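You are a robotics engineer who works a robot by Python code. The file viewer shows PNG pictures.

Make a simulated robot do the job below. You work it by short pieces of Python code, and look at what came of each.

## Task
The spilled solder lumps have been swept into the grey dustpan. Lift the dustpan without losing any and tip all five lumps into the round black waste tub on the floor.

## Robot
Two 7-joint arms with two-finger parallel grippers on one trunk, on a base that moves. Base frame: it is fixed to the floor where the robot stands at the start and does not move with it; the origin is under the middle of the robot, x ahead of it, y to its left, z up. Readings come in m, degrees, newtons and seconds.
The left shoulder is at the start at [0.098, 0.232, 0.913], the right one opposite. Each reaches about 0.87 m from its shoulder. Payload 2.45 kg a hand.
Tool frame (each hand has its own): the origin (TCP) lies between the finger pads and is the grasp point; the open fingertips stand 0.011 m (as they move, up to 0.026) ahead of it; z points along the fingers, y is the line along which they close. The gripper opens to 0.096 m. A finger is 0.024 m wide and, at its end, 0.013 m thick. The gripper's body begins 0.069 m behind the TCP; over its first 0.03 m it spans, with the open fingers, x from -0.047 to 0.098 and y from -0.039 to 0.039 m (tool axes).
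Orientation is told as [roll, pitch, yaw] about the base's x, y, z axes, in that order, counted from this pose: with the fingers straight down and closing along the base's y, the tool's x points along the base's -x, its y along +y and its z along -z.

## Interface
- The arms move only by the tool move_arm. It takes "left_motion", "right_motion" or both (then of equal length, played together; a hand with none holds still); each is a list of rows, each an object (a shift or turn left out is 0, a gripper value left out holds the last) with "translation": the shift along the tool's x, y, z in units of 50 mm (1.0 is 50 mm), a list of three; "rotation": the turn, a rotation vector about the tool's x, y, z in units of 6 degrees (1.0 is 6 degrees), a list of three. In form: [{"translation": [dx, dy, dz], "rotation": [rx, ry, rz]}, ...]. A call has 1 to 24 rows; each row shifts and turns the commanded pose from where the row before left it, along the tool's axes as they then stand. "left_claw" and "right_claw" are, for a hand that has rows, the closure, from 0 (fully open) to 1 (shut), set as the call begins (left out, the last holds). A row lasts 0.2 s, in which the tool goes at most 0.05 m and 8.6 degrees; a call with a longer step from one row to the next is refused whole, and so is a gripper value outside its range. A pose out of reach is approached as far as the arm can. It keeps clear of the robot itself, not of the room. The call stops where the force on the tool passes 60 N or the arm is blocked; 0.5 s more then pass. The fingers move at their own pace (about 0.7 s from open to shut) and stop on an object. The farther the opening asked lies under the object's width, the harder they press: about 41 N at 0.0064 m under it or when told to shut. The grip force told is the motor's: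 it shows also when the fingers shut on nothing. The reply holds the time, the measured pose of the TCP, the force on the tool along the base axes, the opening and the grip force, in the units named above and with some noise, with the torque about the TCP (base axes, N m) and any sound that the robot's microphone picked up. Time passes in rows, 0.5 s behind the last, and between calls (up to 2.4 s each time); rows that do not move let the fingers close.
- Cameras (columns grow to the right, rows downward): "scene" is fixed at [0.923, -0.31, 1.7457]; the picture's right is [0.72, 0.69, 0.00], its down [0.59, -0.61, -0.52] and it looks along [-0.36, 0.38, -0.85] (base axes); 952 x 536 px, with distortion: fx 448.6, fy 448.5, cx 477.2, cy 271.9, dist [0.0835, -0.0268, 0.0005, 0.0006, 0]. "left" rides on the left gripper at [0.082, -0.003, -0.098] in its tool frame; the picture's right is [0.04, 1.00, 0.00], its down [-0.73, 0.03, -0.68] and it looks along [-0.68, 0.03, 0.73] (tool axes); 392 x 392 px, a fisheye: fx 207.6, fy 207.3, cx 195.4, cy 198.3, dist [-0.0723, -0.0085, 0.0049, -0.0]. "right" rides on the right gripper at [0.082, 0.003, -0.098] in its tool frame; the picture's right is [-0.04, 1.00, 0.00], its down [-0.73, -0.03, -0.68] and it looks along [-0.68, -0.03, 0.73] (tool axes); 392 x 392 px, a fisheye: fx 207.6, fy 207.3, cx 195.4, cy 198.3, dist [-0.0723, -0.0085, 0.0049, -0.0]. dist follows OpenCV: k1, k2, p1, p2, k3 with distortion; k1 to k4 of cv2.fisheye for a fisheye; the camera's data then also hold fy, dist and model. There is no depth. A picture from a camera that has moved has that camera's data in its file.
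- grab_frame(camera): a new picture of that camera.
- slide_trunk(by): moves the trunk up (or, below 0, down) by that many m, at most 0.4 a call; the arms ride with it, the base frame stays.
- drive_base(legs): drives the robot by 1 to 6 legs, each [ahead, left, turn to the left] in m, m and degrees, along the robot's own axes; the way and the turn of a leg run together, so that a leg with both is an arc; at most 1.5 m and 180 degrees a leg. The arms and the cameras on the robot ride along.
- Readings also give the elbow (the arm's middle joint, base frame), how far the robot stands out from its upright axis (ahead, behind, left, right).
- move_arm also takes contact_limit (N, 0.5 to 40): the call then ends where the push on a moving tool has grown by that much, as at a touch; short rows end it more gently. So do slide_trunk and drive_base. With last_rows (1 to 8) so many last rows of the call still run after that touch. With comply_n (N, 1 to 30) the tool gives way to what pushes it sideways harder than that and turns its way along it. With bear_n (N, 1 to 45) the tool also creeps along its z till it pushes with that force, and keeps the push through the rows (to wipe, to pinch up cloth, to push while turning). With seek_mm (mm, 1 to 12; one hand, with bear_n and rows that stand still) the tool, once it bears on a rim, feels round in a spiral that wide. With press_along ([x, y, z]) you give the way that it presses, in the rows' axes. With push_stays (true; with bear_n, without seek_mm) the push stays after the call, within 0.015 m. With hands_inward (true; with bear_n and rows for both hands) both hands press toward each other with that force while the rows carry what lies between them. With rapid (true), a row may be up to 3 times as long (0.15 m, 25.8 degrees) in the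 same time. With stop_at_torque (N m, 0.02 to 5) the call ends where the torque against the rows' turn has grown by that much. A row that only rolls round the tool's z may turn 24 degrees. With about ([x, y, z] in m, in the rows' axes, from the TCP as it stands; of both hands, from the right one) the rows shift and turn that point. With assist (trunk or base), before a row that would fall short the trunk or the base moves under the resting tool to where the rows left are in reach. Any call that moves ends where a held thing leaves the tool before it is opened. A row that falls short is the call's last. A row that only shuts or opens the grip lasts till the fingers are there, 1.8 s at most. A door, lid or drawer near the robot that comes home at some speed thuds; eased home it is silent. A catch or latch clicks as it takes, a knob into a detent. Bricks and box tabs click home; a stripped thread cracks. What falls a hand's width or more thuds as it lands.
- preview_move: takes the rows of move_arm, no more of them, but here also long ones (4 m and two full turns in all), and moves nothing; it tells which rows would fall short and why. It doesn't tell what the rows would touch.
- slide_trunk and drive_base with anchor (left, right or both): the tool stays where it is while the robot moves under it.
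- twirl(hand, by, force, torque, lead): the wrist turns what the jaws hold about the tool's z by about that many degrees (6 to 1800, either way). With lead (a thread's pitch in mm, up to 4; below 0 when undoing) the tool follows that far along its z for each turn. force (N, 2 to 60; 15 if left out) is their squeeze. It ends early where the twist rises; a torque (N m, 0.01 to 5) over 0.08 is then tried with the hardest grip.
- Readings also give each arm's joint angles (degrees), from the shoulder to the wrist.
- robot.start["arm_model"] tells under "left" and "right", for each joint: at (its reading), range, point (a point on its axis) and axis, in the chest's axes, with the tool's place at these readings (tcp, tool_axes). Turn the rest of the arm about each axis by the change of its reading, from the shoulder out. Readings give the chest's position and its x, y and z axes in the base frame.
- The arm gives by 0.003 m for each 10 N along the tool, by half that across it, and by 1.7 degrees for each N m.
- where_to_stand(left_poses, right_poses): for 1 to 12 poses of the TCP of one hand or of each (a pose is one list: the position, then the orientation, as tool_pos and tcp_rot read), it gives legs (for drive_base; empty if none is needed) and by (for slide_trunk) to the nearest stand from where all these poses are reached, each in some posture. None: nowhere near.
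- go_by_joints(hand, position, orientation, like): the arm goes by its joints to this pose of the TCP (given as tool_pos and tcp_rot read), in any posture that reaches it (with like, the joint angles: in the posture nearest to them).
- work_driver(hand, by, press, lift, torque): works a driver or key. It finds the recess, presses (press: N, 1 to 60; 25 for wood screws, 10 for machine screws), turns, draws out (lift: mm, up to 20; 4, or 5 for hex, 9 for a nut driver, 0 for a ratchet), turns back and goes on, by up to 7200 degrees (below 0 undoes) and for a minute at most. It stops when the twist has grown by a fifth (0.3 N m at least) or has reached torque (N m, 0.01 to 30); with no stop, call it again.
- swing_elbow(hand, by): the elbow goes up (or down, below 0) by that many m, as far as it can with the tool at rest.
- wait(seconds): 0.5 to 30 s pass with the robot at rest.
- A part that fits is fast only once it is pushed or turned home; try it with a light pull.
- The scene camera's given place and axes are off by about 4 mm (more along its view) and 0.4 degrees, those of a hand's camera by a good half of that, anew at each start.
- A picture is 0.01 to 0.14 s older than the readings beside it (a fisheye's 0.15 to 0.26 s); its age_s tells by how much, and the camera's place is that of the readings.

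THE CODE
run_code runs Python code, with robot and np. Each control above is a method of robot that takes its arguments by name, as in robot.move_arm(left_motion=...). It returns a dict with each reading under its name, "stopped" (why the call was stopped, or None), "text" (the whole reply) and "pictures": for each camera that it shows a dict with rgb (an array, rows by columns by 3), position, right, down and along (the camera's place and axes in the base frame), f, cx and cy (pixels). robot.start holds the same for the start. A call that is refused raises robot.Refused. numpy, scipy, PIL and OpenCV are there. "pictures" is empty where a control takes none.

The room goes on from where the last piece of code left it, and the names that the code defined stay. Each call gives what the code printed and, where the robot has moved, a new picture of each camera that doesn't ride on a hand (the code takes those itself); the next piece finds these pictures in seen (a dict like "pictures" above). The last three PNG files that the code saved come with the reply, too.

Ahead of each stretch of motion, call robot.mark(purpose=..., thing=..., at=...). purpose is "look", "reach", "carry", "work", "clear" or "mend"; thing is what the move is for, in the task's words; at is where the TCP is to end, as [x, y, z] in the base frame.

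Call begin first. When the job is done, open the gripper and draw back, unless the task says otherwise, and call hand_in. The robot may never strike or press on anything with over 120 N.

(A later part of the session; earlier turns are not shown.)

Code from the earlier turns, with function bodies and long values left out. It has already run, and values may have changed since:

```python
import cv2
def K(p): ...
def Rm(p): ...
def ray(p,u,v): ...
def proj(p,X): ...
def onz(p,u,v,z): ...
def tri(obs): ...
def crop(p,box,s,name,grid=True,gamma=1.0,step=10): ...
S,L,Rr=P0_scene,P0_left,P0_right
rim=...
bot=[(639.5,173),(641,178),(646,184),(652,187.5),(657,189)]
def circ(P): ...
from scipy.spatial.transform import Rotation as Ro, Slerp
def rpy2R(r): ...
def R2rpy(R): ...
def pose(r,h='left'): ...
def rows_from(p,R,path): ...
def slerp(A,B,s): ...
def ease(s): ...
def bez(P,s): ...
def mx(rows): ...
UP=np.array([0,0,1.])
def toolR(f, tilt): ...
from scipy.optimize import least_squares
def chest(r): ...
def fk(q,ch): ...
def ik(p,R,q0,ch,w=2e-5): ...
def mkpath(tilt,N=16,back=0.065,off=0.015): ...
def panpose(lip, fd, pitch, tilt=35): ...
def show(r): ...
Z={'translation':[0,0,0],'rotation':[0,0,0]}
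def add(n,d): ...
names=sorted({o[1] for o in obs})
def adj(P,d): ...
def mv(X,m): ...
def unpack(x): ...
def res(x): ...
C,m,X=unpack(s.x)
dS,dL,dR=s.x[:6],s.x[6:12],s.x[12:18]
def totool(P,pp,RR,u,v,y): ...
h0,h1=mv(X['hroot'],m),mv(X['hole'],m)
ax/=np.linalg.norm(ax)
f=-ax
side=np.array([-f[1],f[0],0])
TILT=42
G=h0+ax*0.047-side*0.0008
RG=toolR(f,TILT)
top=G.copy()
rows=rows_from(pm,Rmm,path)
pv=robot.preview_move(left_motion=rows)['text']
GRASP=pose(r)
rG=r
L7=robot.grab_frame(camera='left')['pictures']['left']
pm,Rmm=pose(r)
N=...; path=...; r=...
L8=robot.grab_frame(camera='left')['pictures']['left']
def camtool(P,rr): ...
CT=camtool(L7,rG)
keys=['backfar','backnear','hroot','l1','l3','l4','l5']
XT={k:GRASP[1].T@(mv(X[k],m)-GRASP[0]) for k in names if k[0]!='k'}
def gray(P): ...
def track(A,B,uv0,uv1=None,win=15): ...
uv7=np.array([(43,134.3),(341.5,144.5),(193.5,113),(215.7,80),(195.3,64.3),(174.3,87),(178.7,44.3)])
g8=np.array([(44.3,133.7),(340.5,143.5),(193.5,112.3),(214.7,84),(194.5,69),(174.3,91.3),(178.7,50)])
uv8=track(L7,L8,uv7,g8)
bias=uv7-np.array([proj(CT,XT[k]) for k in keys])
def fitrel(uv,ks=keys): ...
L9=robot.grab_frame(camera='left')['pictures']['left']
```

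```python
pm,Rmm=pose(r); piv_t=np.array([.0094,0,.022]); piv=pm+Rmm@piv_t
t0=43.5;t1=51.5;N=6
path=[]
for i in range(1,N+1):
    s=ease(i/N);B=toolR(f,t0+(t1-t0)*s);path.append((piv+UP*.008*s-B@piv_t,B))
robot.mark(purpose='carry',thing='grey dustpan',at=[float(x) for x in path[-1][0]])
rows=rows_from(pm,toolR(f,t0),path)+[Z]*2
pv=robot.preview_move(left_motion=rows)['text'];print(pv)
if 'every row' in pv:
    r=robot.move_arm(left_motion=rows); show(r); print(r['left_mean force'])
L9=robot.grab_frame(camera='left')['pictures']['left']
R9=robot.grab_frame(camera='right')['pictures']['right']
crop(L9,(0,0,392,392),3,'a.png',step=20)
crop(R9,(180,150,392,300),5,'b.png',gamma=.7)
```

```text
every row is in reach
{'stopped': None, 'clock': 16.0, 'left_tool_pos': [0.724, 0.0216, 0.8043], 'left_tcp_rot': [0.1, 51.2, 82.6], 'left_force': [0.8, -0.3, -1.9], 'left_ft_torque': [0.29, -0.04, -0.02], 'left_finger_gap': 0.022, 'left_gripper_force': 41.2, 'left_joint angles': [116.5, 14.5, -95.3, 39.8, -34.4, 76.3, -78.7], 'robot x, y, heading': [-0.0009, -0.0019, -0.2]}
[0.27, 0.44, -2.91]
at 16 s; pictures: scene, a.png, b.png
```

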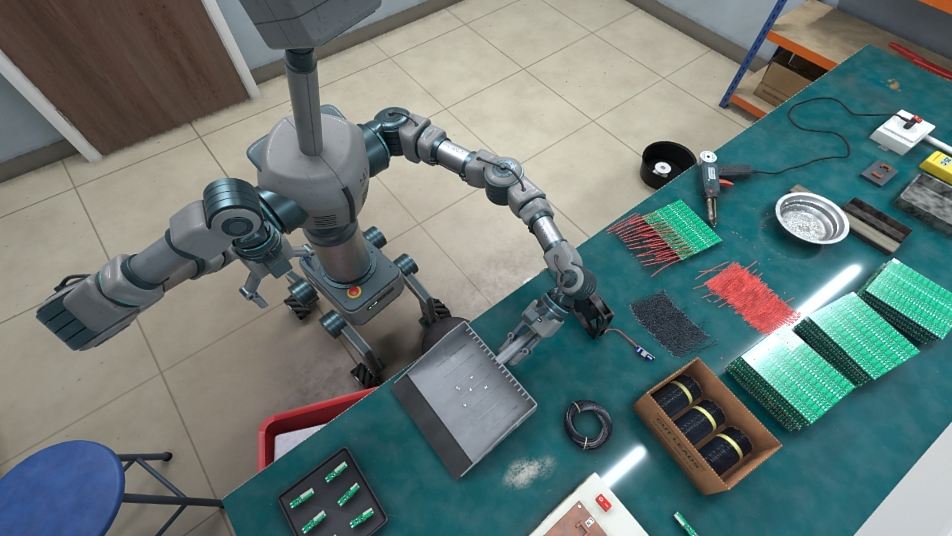

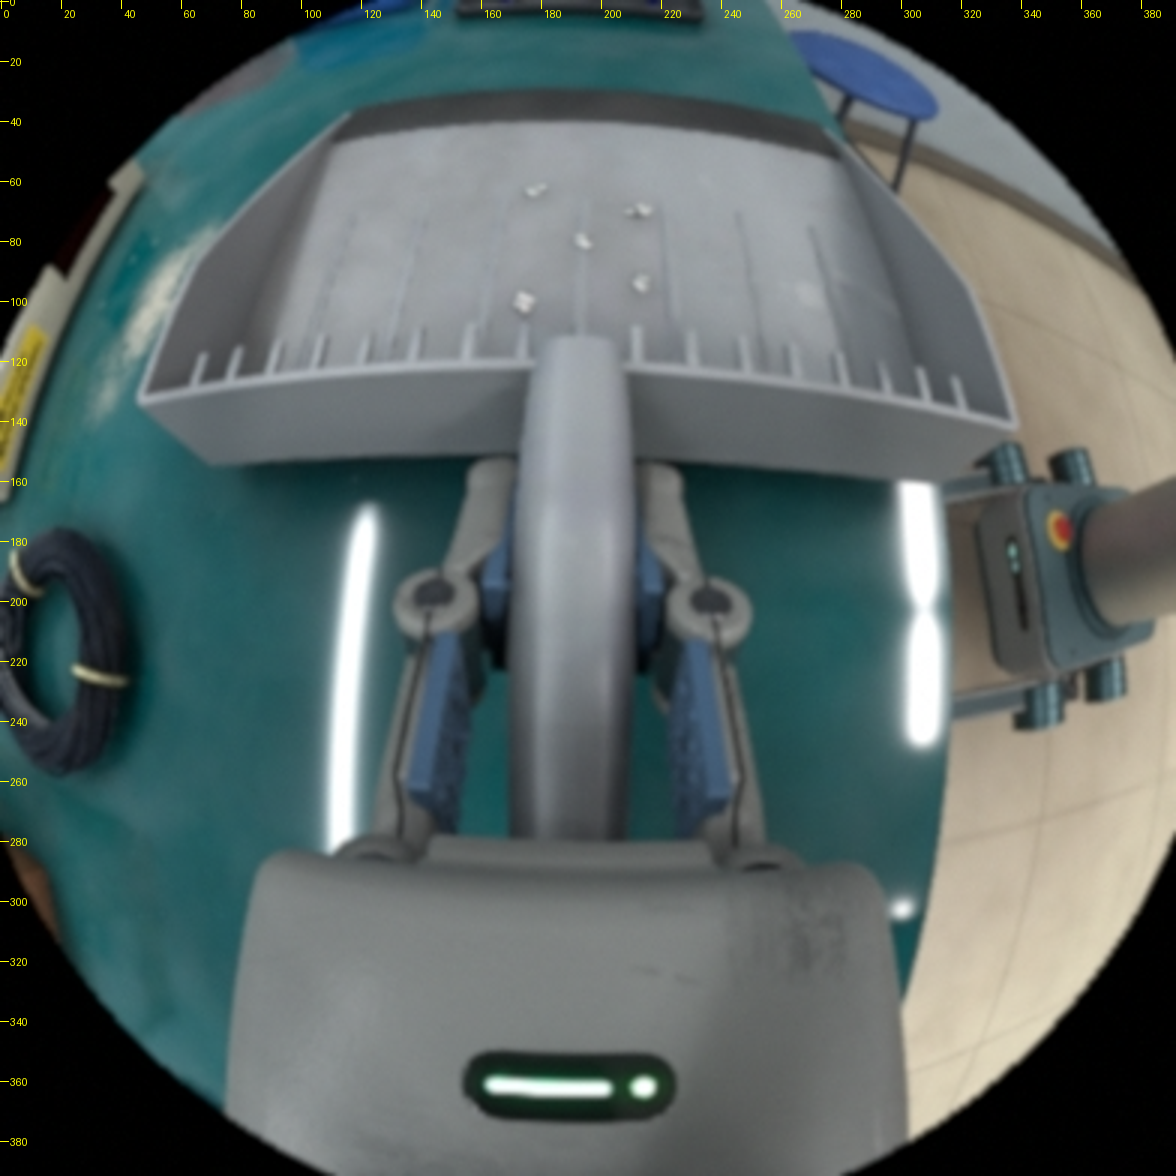

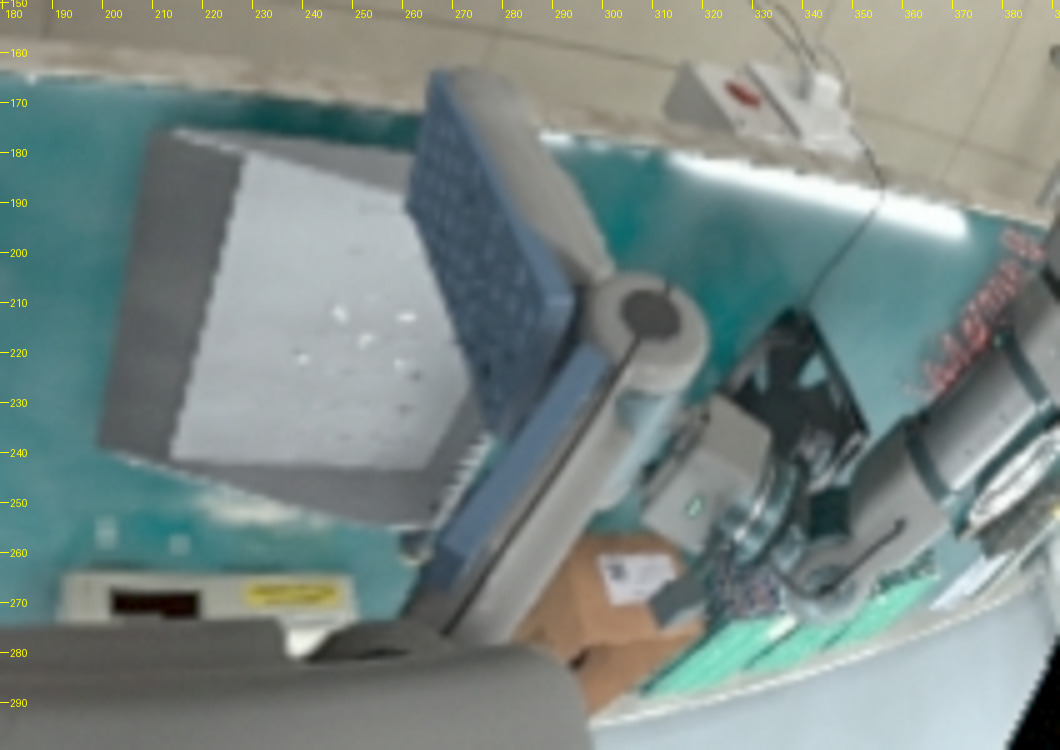

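```python
g9=np.array([(46.7,133),(338,141.7),(193.5,111.7),(213.3,94),(194,79.7),(174.5,100),(178.3,63)])
uv9=track(L8,L9,uv8,g9);print(uv9)
x9=fitrel(uv9)
def panpts(rr,x):
    pp,RR=pose(rr);Q=Ro.from_rotvec([0,x[2],0])
    return {k:pp+RR@(Q.apply(v)+[x[0],0,x[1]]) for k,v in XT.items()}
for k,v in panpts(r,x9).items(): print(k,v)
print(Ro.from_rotvec([0,x9[2],0]).apply(XT['hole'])+[x9[0],0,x9[1]])
```

```text
[[ 46.672  133.2674]
 [401.33   161.6577]
 [193.6235 111.2181]
 [213.2875  93.7383]
 [193.8816  80.289 ]
 [174.2391  99.5804]
 [178.0594  62.4579]]
shift [ 0.0217 -0.0412] deg -16.562727140308017 centre [0.1525 0.054 ] rms 11.794435577989129
backfar [ 0.8415 -0.0186  0.8463]
backnear [0.6008 0.0126 0.8446]
hole [0.736  0.1068 0.8727]
hroot [ 0.7211 -0.0081  0.85  ]
l1 [ 0.6955 -0.0564  0.7958]
l3 [ 0.7121 -0.0771  0.794 ]
l4 [ 0.7344 -0.0507  0.7969]
l5 [ 0.7267 -0.1099  0.7905]
lipfar [ 0.8149 -0.2246  0.7713]
lipnear [ 0.576  -0.1924  0.7721]
[-0.0006 -0.0007 -0.1099]
at 16 s; pictures: none, as the robot has not moved
```

```python
uv9[1]=g9[1]
x9=fitrel(uv9)
for k,v in panpts(r,x9).items(): print(k,v)
print(Ro.from_rotvec([0,x9[2],0]).apply(XT['hole'])+[x9[0],0,x9[1]])
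```

```text
shift [ 0.0049 -0.0012] deg -11.865746884032701 centre [0.0083 0.0231] rms 0.47082358285594705
backfar [ 0.8388 -0.039   0.8117]
backnear [ 0.5981 -0.0079  0.81  ]
hole [0.7335 0.0882 0.829 ]
hroot [ 0.7184 -0.0282  0.8157]
l1 [ 0.6923 -0.0807  0.766 ]
l3 [ 0.7089 -0.1015  0.7657]
l4 [ 0.7312 -0.0749  0.7662]
l5 [ 0.7234 -0.1345  0.7647]
lipfar [ 0.8115 -0.2504  0.754 ]
lipnear [ 0.5726 -0.2182  0.7547]
[-0.0229 -0.0007 -0.0679]
at 16 s; pictures: none, as the robot has not moved
```

```python
pm,Rmm=pose(r)
LIFT=pm+UP*0.04-side*0.01
robot.mark(purpose='carry',thing='grey dustpan',at=[float(x) for x in LIFT])
N=8;t0=51.5;t1=60
path=[(bez([pm,pm+UP*.03,LIFT],ease(i/N)),toolR(f,t0+(t1-t0)*ease(i/N))) for i in range(1,N+1)]
rows=rows_from(pm,toolR(f,t0),path)
pv=robot.preview_move(left_motion=rows)['text'];print(pv)
if 'every row' in pv:
    r=robot.move_arm(left_motion=rows); show(r)
L10=robot.grab_frame(camera='left')['pictures']['left']
def ncc(A,B,uv,w=7,sr=8):
    out=[]
    ga,gb=[cv2.resize(gray(P),None,fx=4,fy=4,interpolation=cv2.INTER_CUBIC) for P in(A,B)]
    for u,v in uv:
        U,V=int(u*4),int(v*4);t=ga[V-w*4:V+w*4,U-w*4:U+w*4];k=(w+sr)*4
        c=cv2.matchTemplate(gb[V-k:V+k,U-k:U+k],t,cv2.TM_CCOEFF_NORMED);_,_,_,l=cv2.minMaxLoc(c)
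        out.append((u+l[0]/4-sr,v+l[1]/4-sr))
    return np.array(out)
uv10=ncc(L9,L10,uv9);print(uv10-uv9);x10=fitrel(uv10)
crop(L10,(0,0,392,392),3,'a.png',step=20)
```

```text
every row is in reach
{'stopped': None, 'clock': 17.9, 'left_tool_pos': [0.7133, 0.0221, 0.8462], 'left_tcp_rot': [0.5, 60.1, 83.0], 'left_force': [0.2, -0.3, -2.0], 'left_ft_torque': [0.31, -0.04, 0.0], 'left_finger_gap': 0.022, 'left_gripper_force': 41.0, 'left_joint angles': [116.2, 18.8, -90.2, 45.1, -30.2, 75.3, -77.5], 'robot x, y, heading': [-0.0009, -0.0019, -0.2]}
[[ 0.25 -0.25]
 [ 0.   -0.25]
 [ 0.    0.  ]
 [ 0.    0.  ]
 [-0.25 -0.25]
 [ 0.    0.  ]
 [ 0.   -0.25]]
shift [ 0.0049 -0.0009] deg -11.792794200340861 centre [0.007  0.0232] rms 0.48656576046337524
at 18 s; pictures: scene, a.png
```

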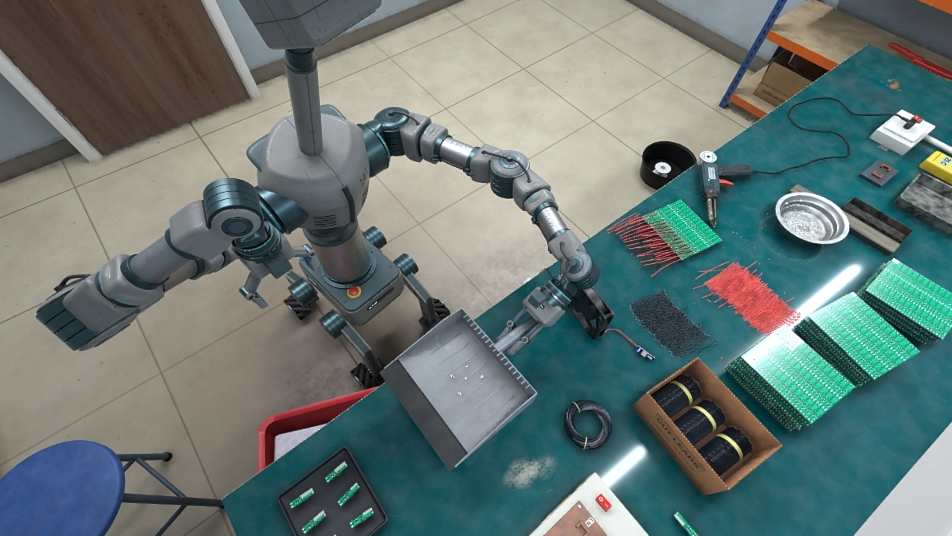

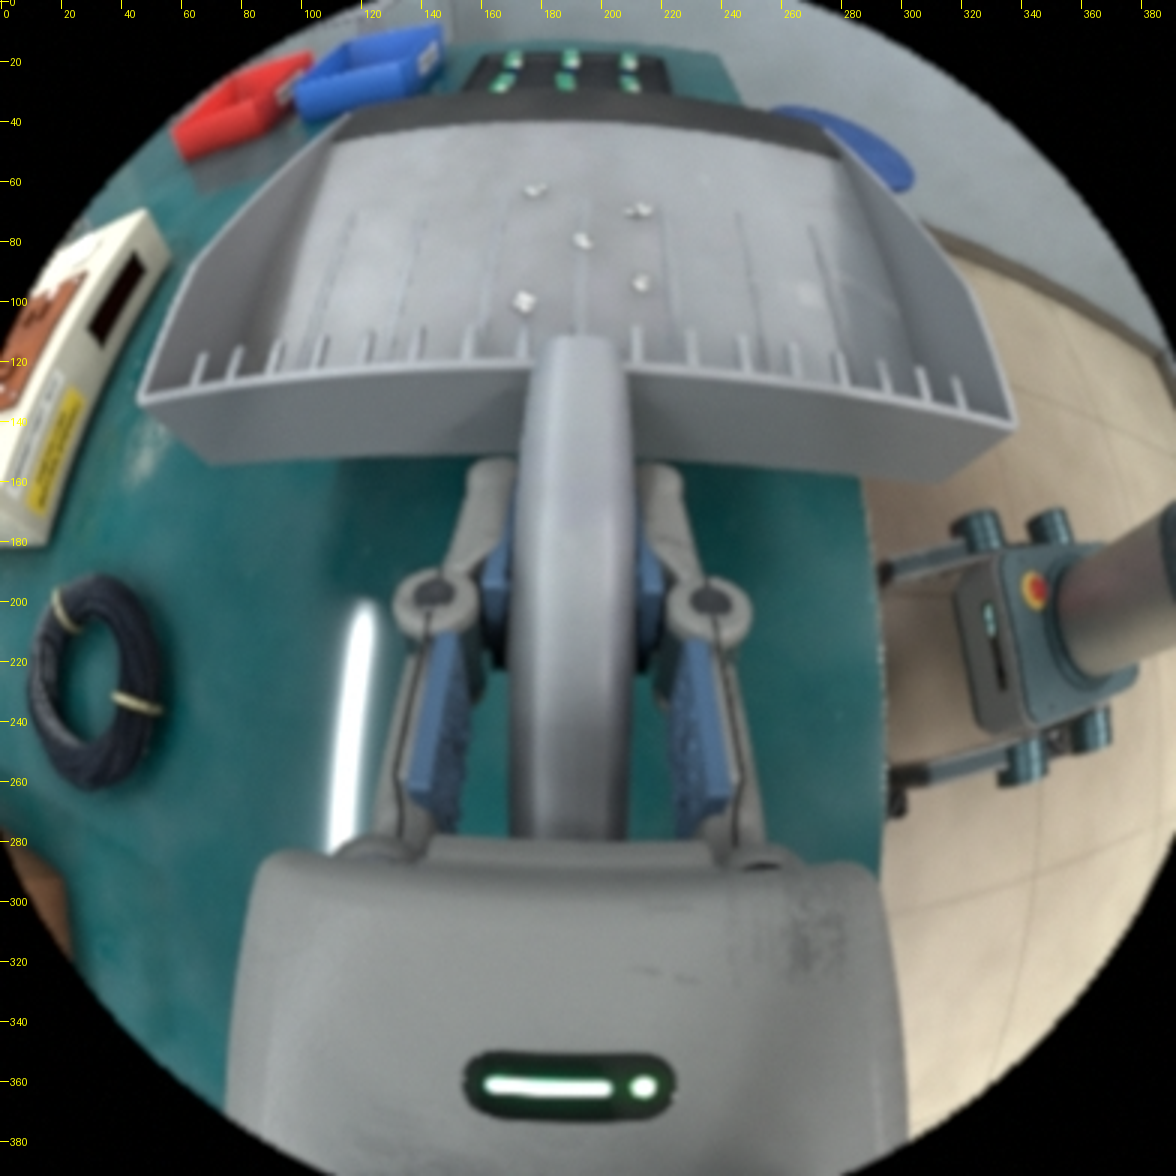

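```python
r=robot.wait(seconds=2.0); show(r)
L11=robot.grab_frame(camera='left')['pictures']['left']
print(track(L9,L10,uv9,win=13)-uv9); print(track(L10,L11,uv9,win=13)-uv9)
LEVEL=54.0
Q=Ro.from_rotvec([0,x10[2],0]);PT={k:Q.apply(v)+[x10[0],0,x10[1]] for k,v in XT.items()}
LIPT=(PT['lipfar']+PT['lipnear'])/2;print(LIPT)
def panpose(lip,fd,pitch):
    B=toolR(fd,LEVEL-pitch);return np.array(lip)-B@LIPT,B
def azv(az): return np.array([np.cos(np.radians(az)),np.sin(np.radians(az)),0])
Sa=adj(S,dS)
print('bot',circ([onz(Sa,u,v,0) for u,v in bot]))
for z in [.1,.11,.12,.13]: print(z,circ([onz(Sa,u,v,z) for u,v in rim]))
ch=chest(r);qn=np.array(r['left_joint angles'])
for az,tub in [(-90,(.46,0.03)),(-75,(.50,.1)),(-60,(.53,.13))]:
    q=qn;print(az,tub)
    for pit,z in [(-6,.8),(-6,.6),(-6,.4),(-6,.28),(0,.2),(8,.15),(20,.135),(45,.135),(65,.135)]:
        a,B=panpose(np.array([*tub,z])-azv(az)*.04,azv(az),pit);q,e=ik(a,B,q,ch);print('  ',pit,z,a,q.round(0),round(e,4))
```

```text
{'stopped': None, 'clock': 19.9, 'left_tool_pos': [0.7134, 0.0222, 0.8459], 'left_tcp_rot': [0.5, 60.1, 83.0], 'left_force': [-0.5, 0.0, -2.6], 'left_ft_torque': [0.32, -0.05, -0.02], 'left_finger_gap': 0.022, 'left_gripper_force': 41.2, 'left_joint angles': [116.2, 18.8, -90.2, 45.0, -30.2, 75.3, -77.5], 'robot x, y, heading': [-0.0009, -0.0019, -0.2]}
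[[ -0.4666 -34.0814]
 [-10.968   18.5582]
 [  0.03    -0.0581]
 [  0.0131  -0.1954]
 [ -0.2194  -0.2381]
 [  0.0546  -0.0724]
 [ -0.1347  -0.2707]]
[[ 0.0228 -0.0087]
 [ 0.0046  0.0137]
 [-0.0197  0.028 ]
 [-0.0485 -0.0147]
 [-0.0667  0.0699]
 [-0.0055  0.0175]
 [-0.0546 -0.0114]]
[ 0.1229 -0.0017  0.2324]
bot (array([0.4588, 1.5505]), np.float64(0.10012324891506914), np.float64(0.0003539006545412413))
0.1 (array([0.4597, 1.5644]), np.float64(0.13017556157828733), np.float64(0.0023156017822999293))
0.11 (array([0.4625, 1.5531]), np.float64(0.1293858150230436), np.float64(0.0023015535346202196))
0.12 (array([0.4653, 1.5417]), np.float64(0.1285960684677842), np.float64(0.0022875052869404475))
0.13 (array([0.4681, 1.5303]), np.float64(0.12780632191255056), np.float64(0.0022734570392606438))
-90 (0.46, 0.03)
   -6 0.8 [0.4583 0.3327 0.8098] [114.  87. -92. 104. -31.  76. -81.] 0.0
   -6 0.6 [0.4583 0.3327 0.6098] [  93.   78. -102.   93.  -27.   62. -110.] 0.0
   -6 0.4 [0.4583 0.3327 0.4098] [  69.   55.  -98.   59.  -16.   65. -135.] 0.0
   -6 0.28 [0.4583 0.3327 0.2898] [  57.   29.  -92.   11.  -15.   81. -147.] 0.023
   0 0.2 [0.4583 0.3303 0.2372] [  55.   27.  -91.   11.  -19.   71. -147.] 0.0404
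   8 0.15 [0.4583 0.3226 0.223 ] [  56.   25.  -90.   11.  -24.   64. -145.] 0.0278
   20 0.135 [0.4583 0.3019 0.259 ] [  60.   18.  -96.    2.  -28.   64. -139.] 0.0268
   45 0.135 [0.4583 0.2277 0.3453] [  71.    5. -119.    2.  -46.   61. -102.] 0.1302
   65 0.135 [0.4583 0.1463 0.3866] [  90.   25. -118.   93. -118.   67.   -8.] 0.0
-75 (0.5, 0.1)
   -6 0.8 [0.42   0.392  0.8098] [115. 102. -92. 109. -32.  71. -78.] 0.0
   -6 0.6 [0.42   0.392  0.6098] [  98.   92. -111.   99.  -21.   55. -114.] 0.0
   -6 0.4 [0.42   0.392  0.4098] [  66.   65. -105.   66.    2.   57. -144.] 0.0
   -6 0.28 [0.42   0.392  0.2898] [  51.   34.  -99.   11.    6.   80. -149.] 0.0102
   0 0.2 [0.4207 0.3896 0.2372] [  50.   32.  -97.   11.    2.   70. -149.] 0.0284
   8 0.15 [0.4227 0.3822 0.223 ] [  51.   30.  -98.   11.   -2.   63. -147.] 0.0164
   20 0.135 [0.428  0.3622 0.259 ] [  55.   24. -105.    2.   -7.   63. -138.] 0.0378
   45 0.135 [0.4472 0.2906 0.3453] [  69.   12. -131.    2.  -27.   60.  -98.] 0.1362
   65 0.135 [0.4683 0.2119 0.3866] [  75.   -7. -147.    2.  -51.   71.  -58.] 0.1351
-60 (0.53, 0.13)
   -6 0.8 [0.3772 0.3913 0.8098] [114. 117. -91. 124. -36.  59. -69.] 0.0
   -6 0.6 [0.3772 0.3913 0.6098] [ 118.  107. -130.  113.  -28.   42. -105.] 0.0
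   -6 0.4 [0.3772 0.3913 0.4098] [  67.   73. -116.   81.   28.   46. -162.] 0.0
   -6 0.28 [0.3772 0.3913 0.2898] [  51.   49. -112.   44.   34.   61. -162.] 0.0
   0 0.2 [0.3784 0.3892 0.2372] [  46.   36. -113.   21.   34.   64. -156.] 0.0
   8 0.15 [0.3823 0.3825 0.223 ] [  51.   41. -115.   35.   32.   48. -157.] 0.0
   20 0.135 [0.3926 0.3646 0.259 ] [  66.   52. -121.   67.   29.   20. -157.] 0.0
   45 0.135 [0.4297 0.3004 0.3453] [  97.   46. -140.   95.   57.  -24. -167.] 0.0
   65 0.135 [0.4704 0.2299 0.3866] [ 102.   28. -136.   90.   79.  -51. -170.] 0.0
at 20 s; pictures: scene
```

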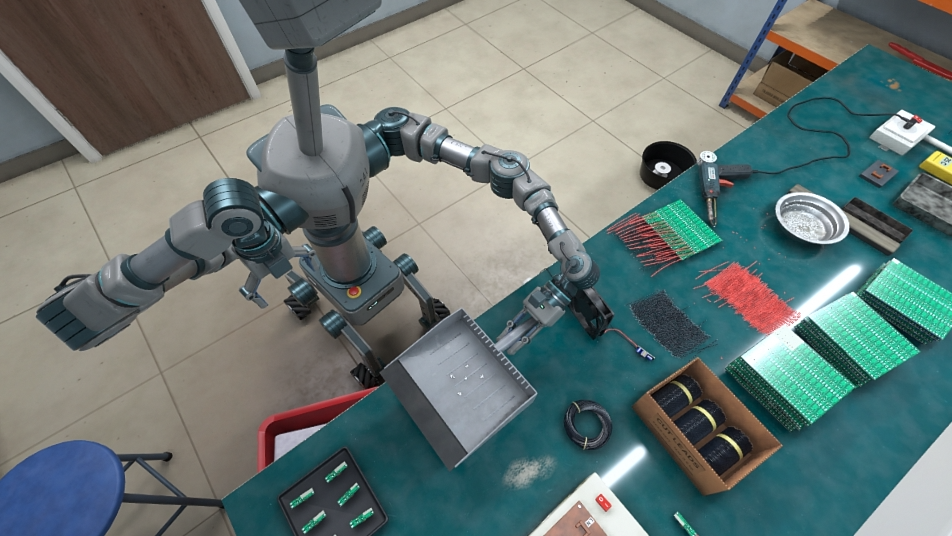

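```python
pm,Rmm=pose(r)
CAR=np.array([0.48,0.17,0.85]);RC=toolR(azv(-90),60)
robot.mark(purpose='carry',thing='grey dustpan',at=[float(x) for x in CAR])
N=14
path=[(bez([pm,pm+np.array([-.15,.02,.01]),CAR],ease(i/N)),slerp(Rmm,RC,ease(i/N))) for i in range(1,N+1)]
rows=rows_from(pm,Rmm,path);print(mx(rows))
pv=robot.preview_move(left_motion=rows)['text'];print(pv)
if 'every row' in pv:
    r=robot.move_arm(left_motion=rows); show(r); print(r['stands out'],r['left_elbow'])
L12=robot.grab_frame(camera='left')['pictures']['left']
uv=ncc(L9,L12,uv9);print((uv-uv9).T)
crop(L12,(0,0,392,392),2,'a.png',step=20)
```

```text
(np.float64(0.029450095980049242), np.float64(0.7915165635169937))
every row is in reach
{'stopped': None, 'clock': 23.8, 'left_tool_pos': [0.4791, 0.1702, 0.849], 'left_tcp_rot': [-0.4, 59.9, 89.7], 'left_force': [-0.3, -0.8, -4.1], 'left_ft_torque': [0.27, -0.02, -0.02], 'left_finger_gap': 0.022, 'left_gripper_force': 41.7, 'left_joint angles': [124.8, 72.5, -96.4, 117.6, -35.5, 54.0, -60.8], 'robot x, y, heading': [-0.0009, -0.0019, -0.2]}
[0.534, 0.275, 0.621, 0.559] [0.2264, 0.5501, 0.9376]
[[ 0.   -0.25  0.25  0.75  0.    0.25  0.  ]
 [ 0.   -0.5   0.25  0.25  0.25  0.25  0.  ]]
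at 24 s; pictures: scene, a.png
```

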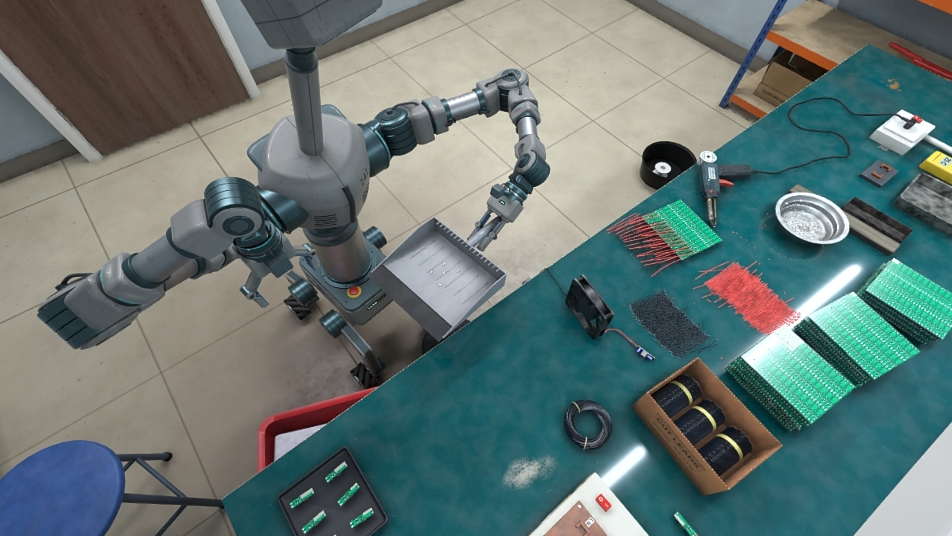

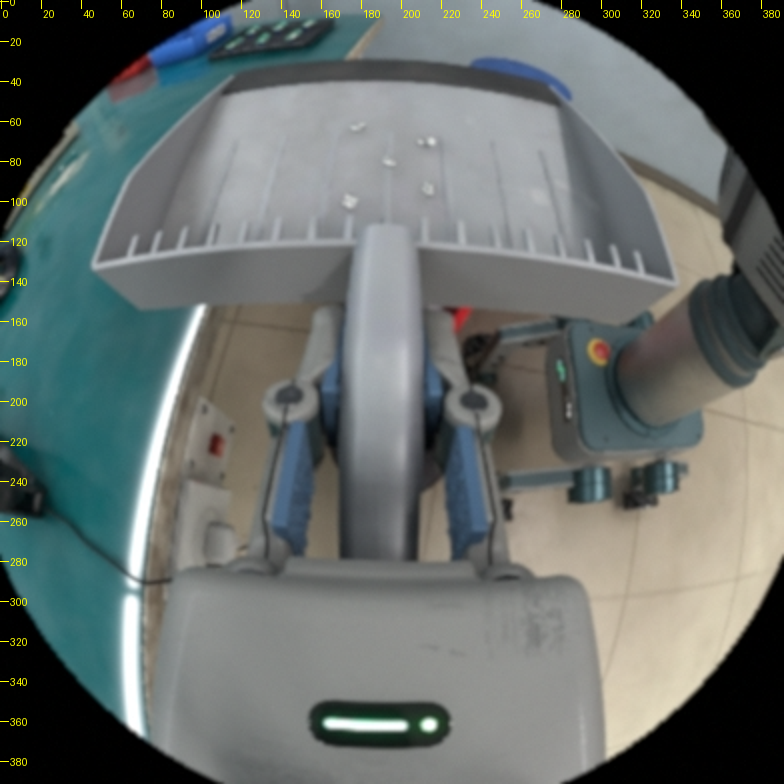

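```python
robot.mark(purpose='carry',thing='grey dustpan',at=[0.46,1.65,0.85])
r=robot.drive_base(legs=[[-0.025,1.48,0]]); print(r['text'])
L13=robot.grab_frame(camera='left')['pictures']['left']
R13=robot.grab_frame(camera='right')['pictures']['right']
uv=ncc(L9,L13,uv9);print((uv-uv9).T)
crop(L13,(0,0,392,392),2,'a.png',step=20)
crop(R13,(0,0,392,392),3,'b.png',step=20)
```

```text
clock: 31.3
left_tool_pos: [0.4578, 1.6624, 0.8498]
left_tcp_rot: [-0.3, 59.9, 89.6]
left_force: [1.0, 0.6, -3.0]
left_ft_torque: [0.31, -0.01, -0.01]
left_finger_gap: 0.022
left_gripper_force: 41.0
left_joint angles: [124.8, 72.3, -96.4, 117.5, -35.6, 54.0, -60.7]
left_elbow: [0.2111, 2.0423, 0.9369]
right_tool_pos: [0.3579, 1.2478, 1.0297]
right_tcp_rot: [0.0, 0.2, -0.3]
right_force: [-1.0, 0.3, 0.3]
right_ft_torque: [0.02, 0.02, 0.02]
right_finger_gap: 0.096
right_gripper_force: 0.1
right_joint angles: [161.9, 54.1, -89.3, 110.2, -45.6, 115.4, -113.2]
right_elbow: [0.2205, 0.9983, 1.0822]
trunk travel left (down, up): [-0.087, 0.48]
robot x, y, heading: [-0.0216, 1.4952, 0.1]
stands out: [0.534, 0.276, 0.621, 0.56]
chest position: [0.0637, 1.494, 0.9182]
chest axes: [[0.922, -0.0035, -0.3873], [0.0034, 1.0, -0.0009], [0.3873, -0.0005, 0.922]]
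[[ 0.25  0.    0.25  1.    0.75  0.5   0.75]
 [-0.75 -1.   -0.25 -1.   -0.75 -0.5  -0.5 ]]
at 31 s; pictures: scene, a.png, b.png
```

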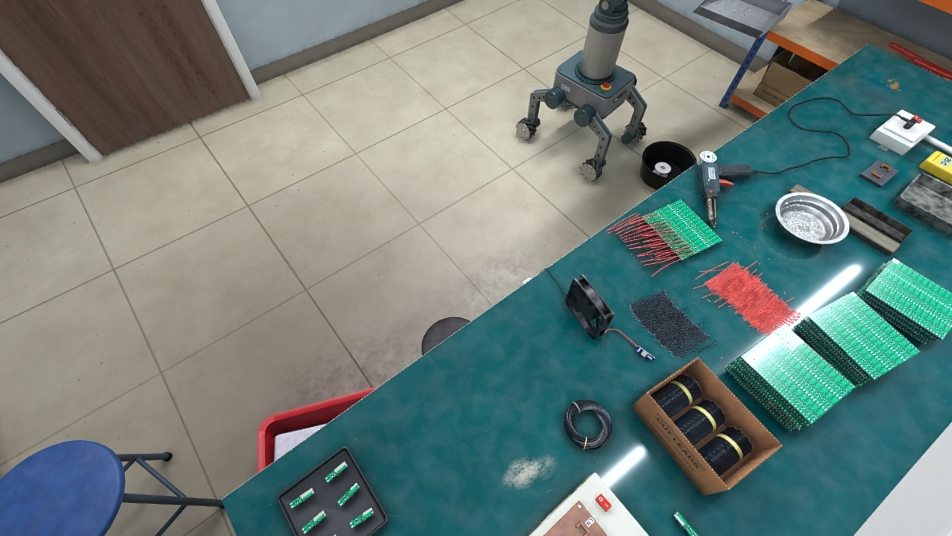

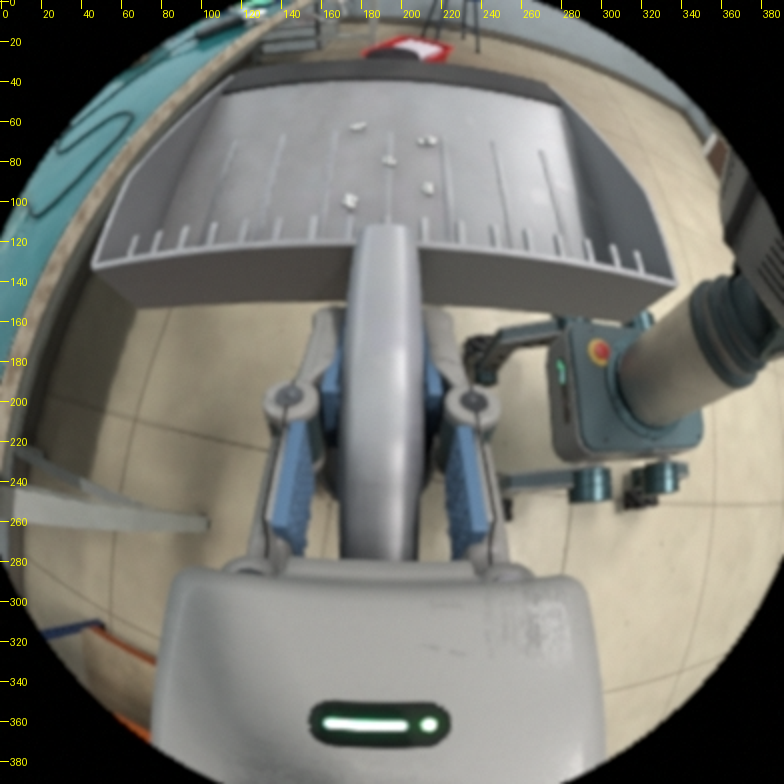

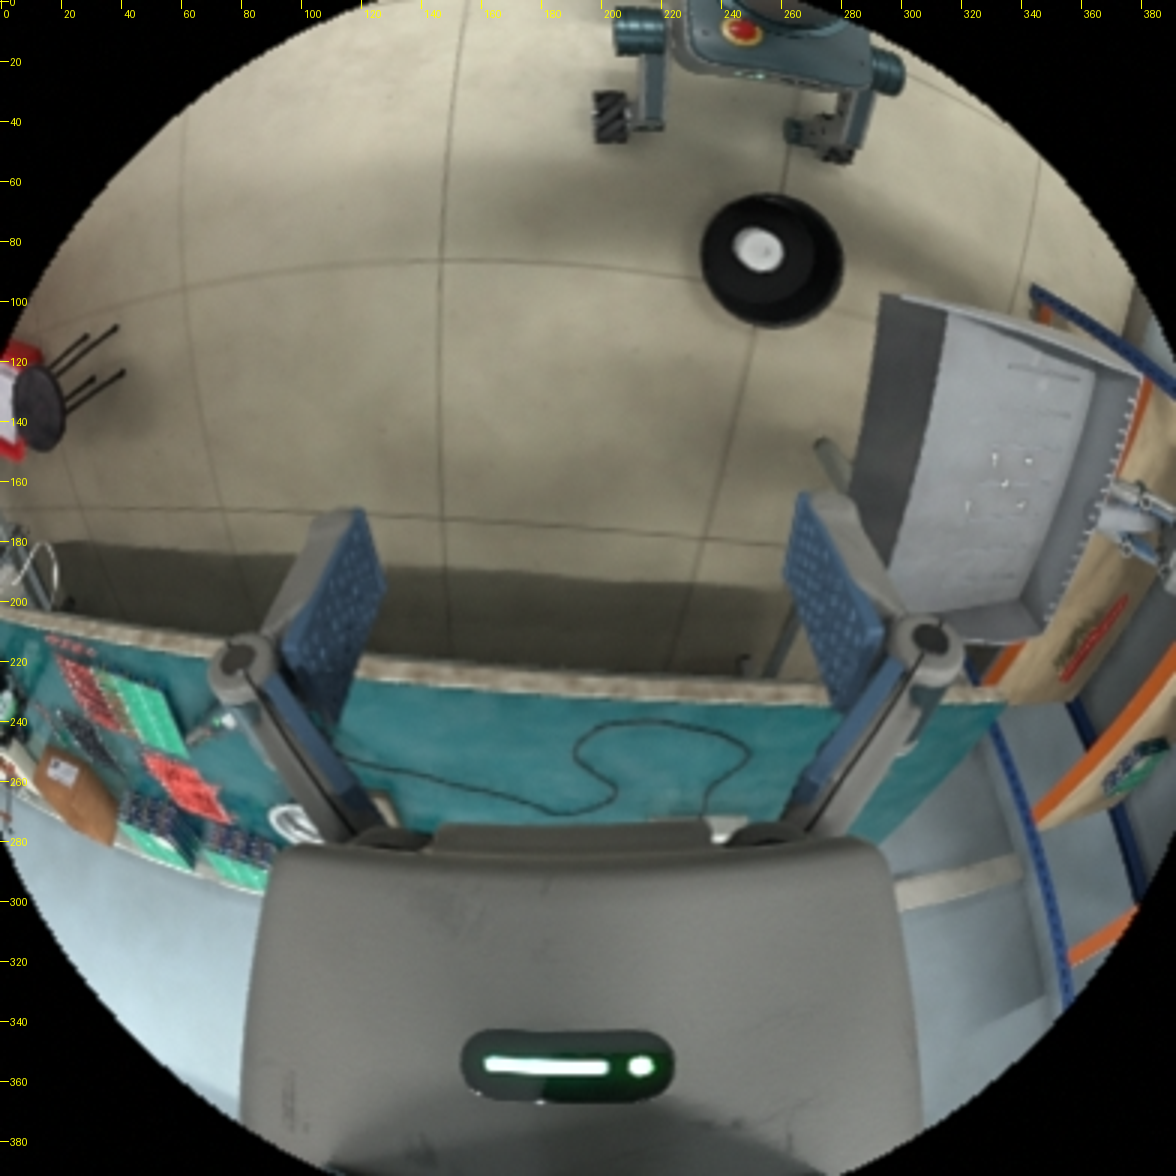

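```python
crop(R13,(225,55,290,118),15,'a.png',gamma=.45,step=5)
Ra=adj(R13,dR)
print('spool',tri([(Sa,662.5,167),(Ra,252.5,82.6)]))
rimR=[(233.3,85),(238,71.5),(247,65.3),(256,64),(268,66.5),(277,75),(280.5,87),(277,99),(268,106.5),(257,108.5),(245,105),(236,96)]
for z in [.1,.11,.12,.13]: print(z,circ([onz(Ra,u,v,z) for u,v in rimR]))
print('shelf foot',onz(Ra,344,96,0),'table leg',onz(Ra,273,147,0))
```

```text
spool (array([0.4538, 1.5473, 0.0566]), [0.0007, 0.0007])
0.1 (array([0.4642, 1.5646]), np.float64(0.12927297492895806), np.float64(0.0011176977502534917))
0.11 (array([0.4624, 1.5616]), np.float64(0.12801578039306846), np.float64(0.0011068280111979913))
0.12 (array([0.4606, 1.5585]), np.float64(0.1267585858571736), np.float64(0.001095958272142511))
0.13 (array([0.4587, 1.5555]), np.float64(0.12550139132127147), np.float64(0.001085088533087048))
shelf foot [0.4237 2.2497 0.    ] table leg [0.884 1.732 0.   ]
at 31 s; pictures: a.png
```

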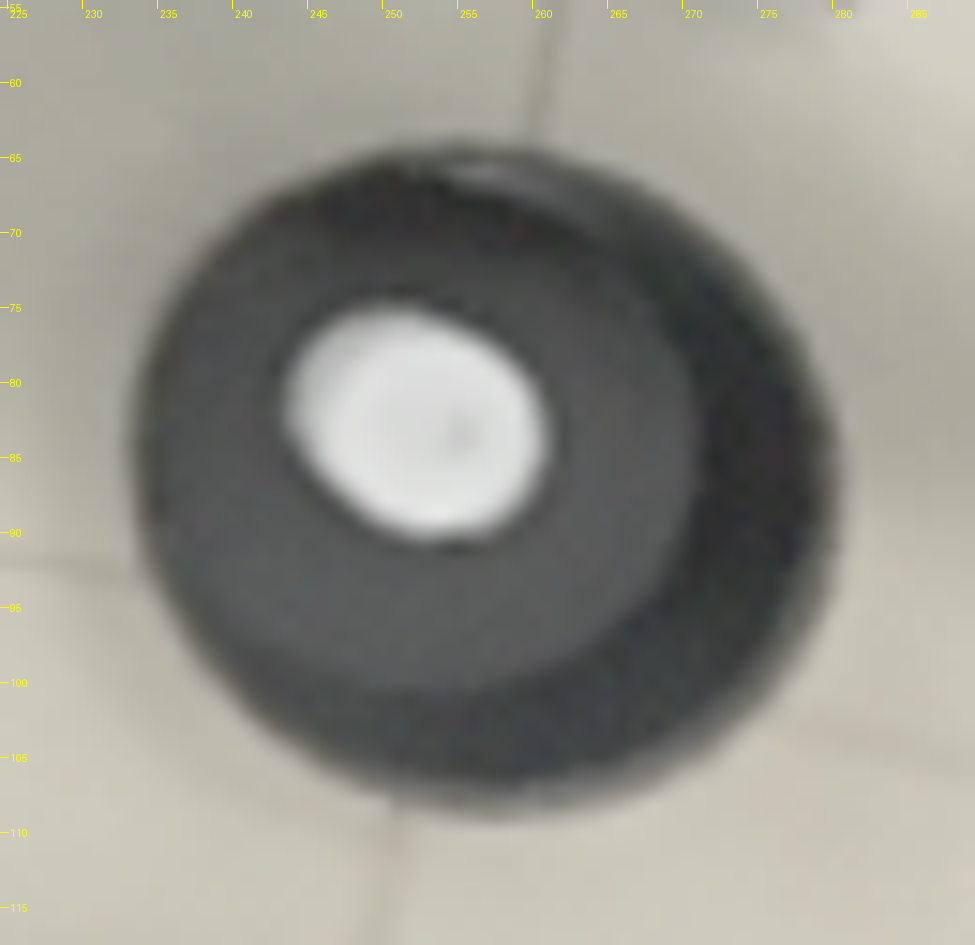

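```python
from scipy.interpolate import PchipInterpolator
TUB=np.array([0.463,1.563])
pm,Rmm=pose(r);lip0=pm+Rmm@LIPT;print(lip0)
fd=azv(-90)
def lowpath(N=22,zend=0.21,pend=10):
    out=[]
    for i in range(1,N+1):
        s=ease(i/N);z=lip0[2]+(zend-lip0[2])*s
        pit=float(PchipInterpolator([zend,.30,.45,.9],[pend,0,-6,-6])(z))
        xy=lip0[:2]+(TUB+fd[:2]*.03-lip0[:2])*s
        a,B=panpose([*xy,z],fd,pit)
        if i<4: B=slerp(Rmm,B,i/4);a=np.array([*xy,z])-B@LIPT
        out.append((a,B))
    return out
path=lowpath();rows=rows_from(pm,Rmm,path);print(mx(rows))
print(robot.preview_move(left_motion=rows)['text'])
ext=[panpose([*(TUB+fd[:2]*d),z],fd,pit) for d,z,pit in [(.035,.17,15),(.04,.135,20),(.04,.125,26),(.04,.125,35),(.04,.125,45),(.04,.125,55),(.04,.125,65)]]
print(robot.preview_move(left_motion=rows_from(pm,Rmm,path[1::2]+ext))['text'])
ch=chest(r);q=np.array(r['left_joint angles'])
for a,B in path[1::2]+ext:
    q,e=ik(a,B,q,ch);print(a,q.round(0),round(e,4),fk(q,ch)[2][3])
```

```text
[0.4588 1.3997 0.8396]
(np.float64(0.04375710776227896), np.float64(2.704239176112853))
every row is in reach
every row is in reach
[0.4576 1.6655 0.8349] [123.  72. -97. 117. -36.  53. -63.] 0.0 [0.2105 2.0446 0.9313]
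[0.4575 1.674  0.7945] [118.  73. -99. 116. -36.  51. -69.] 0.0 [0.2062 2.0469 0.9195]
[0.4579 1.6868 0.7344] [ 112.   73. -102.  114.  -36.   49.  -78.] 0.0 [0.205  2.0473 0.9031]
[0.4584 1.7025 0.6601] [ 103.   72. -104.  108.  -33.   47.  -91.] 0.0 [0.211  2.0435 0.8809]
[0.459  1.72   0.5774] [  92.   68. -103.   98.  -28.   46. -105.] 0.0 [0.2241 2.0327 0.8486]
[0.4595 1.7381 0.4918] [  81.   61. -101.   84.  -22.   49. -119.] 0.0 [0.2393 2.012  0.8042]
[0.4601 1.7555 0.4131] [  72.   52.  -99.   67.  -19.   54. -129.] 0.0 [0.2523 1.98   0.7556]
[0.4606 1.7698 0.3553] [  67.   45.  -99.   52.  -18.   57. -133.] 0.0 [0.262  1.9472 0.7208]
[0.461  1.7793 0.3158] [  65.   39.  -99.   41.  -19.   58. -135.] 0.0 [0.2684 1.9193 0.6984]
[0.4612 1.7825 0.2977] [  66.   38. -101.   41.  -21.   54. -134.] 0.0 [0.2718 1.9135 0.6963]
[0.4613 1.7829 0.2918] [  66.   38. -102.   41.  -22.   52. -132.] 0.0 [0.2732 1.9125 0.6967]
[0.4613 1.7698 0.2733] [  67.   36. -106.   43.  -25.   45. -128.] 0.0 [0.2791 1.9036 0.6947]
[0.4613 1.7549 0.259 ] [  69.   34. -110.   46.  -28.   38. -123.] 0.0 [0.2877 1.8948 0.6958]
[0.4613 1.7406 0.2725] [  77.   35. -122.   58.  -33.   27. -109.] 0.0 [0.3104 1.9024 0.7275]
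[0.4613 1.7149 0.3047] [  94.   28. -147.   74.  -38.   13.  -85.] 0.0 [0.367  1.8704 0.7909]
[0.4613 1.6807 0.3353] [ 101.   23. -147.   83.  -92.   20.  -25.] 0.0 [0.3891 1.8435 0.8206]
[0.4613 1.6418 0.3595] [ 104.   14. -147.   86.  -99.   32.   -8.] 0.0 [0.4083 1.7925 0.8393]
[0.4613 1.5993 0.3766] [ 105.    4. -146.   83.  -94.   45.   -4.] 0.0 [0.4157 1.7307 0.844 ]
at 31 s; pictures: scene
```

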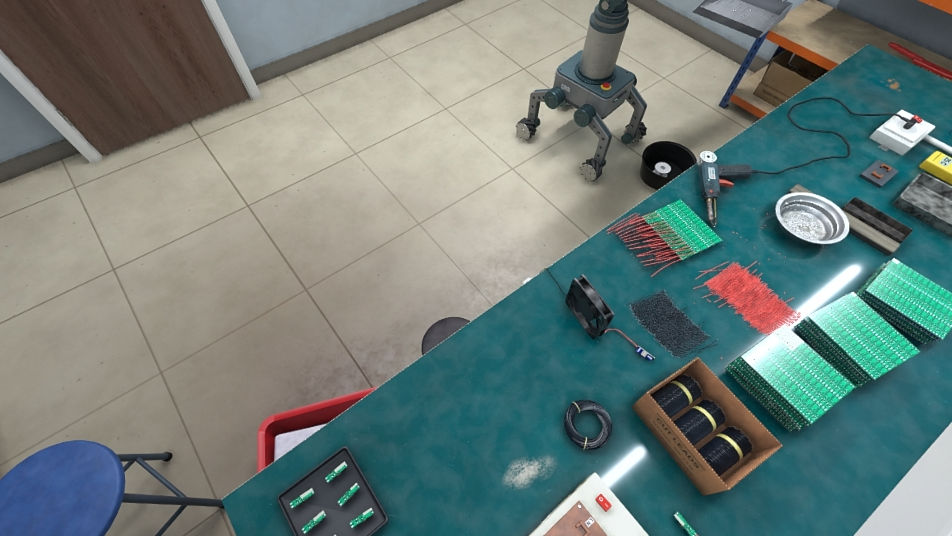

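```python
path=lowpath(N=24,zend=.21,pend=8);rows=rows_from(pm,Rmm,path)
pv=robot.preview_move(left_motion=rows)['text'];print(pv)
robot.mark(purpose='carry',thing='grey dustpan',at=[float(x) for x in path[-1][0]])
if 'every row' in pv:
    r=robot.move_arm(left_motion=rows); show(r); print(path[-1][0],R2rpy(path[-1][1]))
L14=robot.grab_frame(camera='left')['pictures']['left']
R14=robot.grab_frame(camera='right')['pictures']['right']
S14=robot.grab_frame(camera='scene')['pictures']['scene']
uv=ncc(L9,L14,uv9);print((uv-uv9).T)
crop(L14,(0,0,392,392),2,'a.png',step=20)
crop(R14,(215,40,335,140),9,'b.png',gamma=.6)
crop(S14,(620,70,760,200),7,'c.png',gamma=.6)
for k,v in panpts(r,x10).items(): print(k,v,proj(Sa,v),proj(adj(R14,dR),v))
```

```text
every row is in reach
{'stopped': None, 'clock': 37.2, 'left_tool_pos': [0.4618, 1.7854, 0.2828], 'left_tcp_rot': [-0.1, 46.0, 89.7], 'left_force': [-0.1, 0.0, -3.4], 'left_ft_torque': [0.31, 0.02, -0.01], 'left_finger_gap': 0.022, 'left_gripper_force': 40.9, 'left_joint angles': [63.8, 34.8, -99.8, 33.9, -20.7, 56.7, -136.1], 'robot x, y, heading': [-0.0216, 1.4952, 0.1]}
[0.4613 1.7856 0.283 ] [ 0. 46. 90.]
[[-5.75  5.25  0.75  0.75  0.25  0.5   1.  ]
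 [ 6.5   8.    0.   -0.5  -0.25 -0.25 -0.25]]
backfar [0.5833 1.7391 0.2862] [728.2425 122.7341] [300.3586 122.1931]
backnear [0.3406 1.7397 0.2839] [681.2818  99.9405] [305.6844  75.8632]
hole [0.4627 1.85   0.3131] [719.3171  94.6963] [324.5525 105.1769]
hroot [0.4625 1.7343 0.2895] [704.168 110.911] [303.0929  99.465 ]
l1 [0.4434 1.6836 0.2349] [689.8439 123.8466] [289.3938  91.1247]
l3 [0.4625 1.6651 0.2331] [691.1851 127.9576] [285.5116  94.088 ]
l4 [0.4812 1.6942 0.2362] [698.2658 126.1785] [290.7307  98.6077]
l5 [0.481  1.6345 0.2293] [690.9204 133.6752] [279.1608  96.6097]
lipfar [0.583  1.5319 0.2096] [697.1392 158.6926] [256.3605 112.9119]
lipnear [0.342  1.5337 0.2099] [652.1794 133.9844] [258.8819  66.4595]
at 37 s; pictures: scene, a.png, b.png, c.png
```

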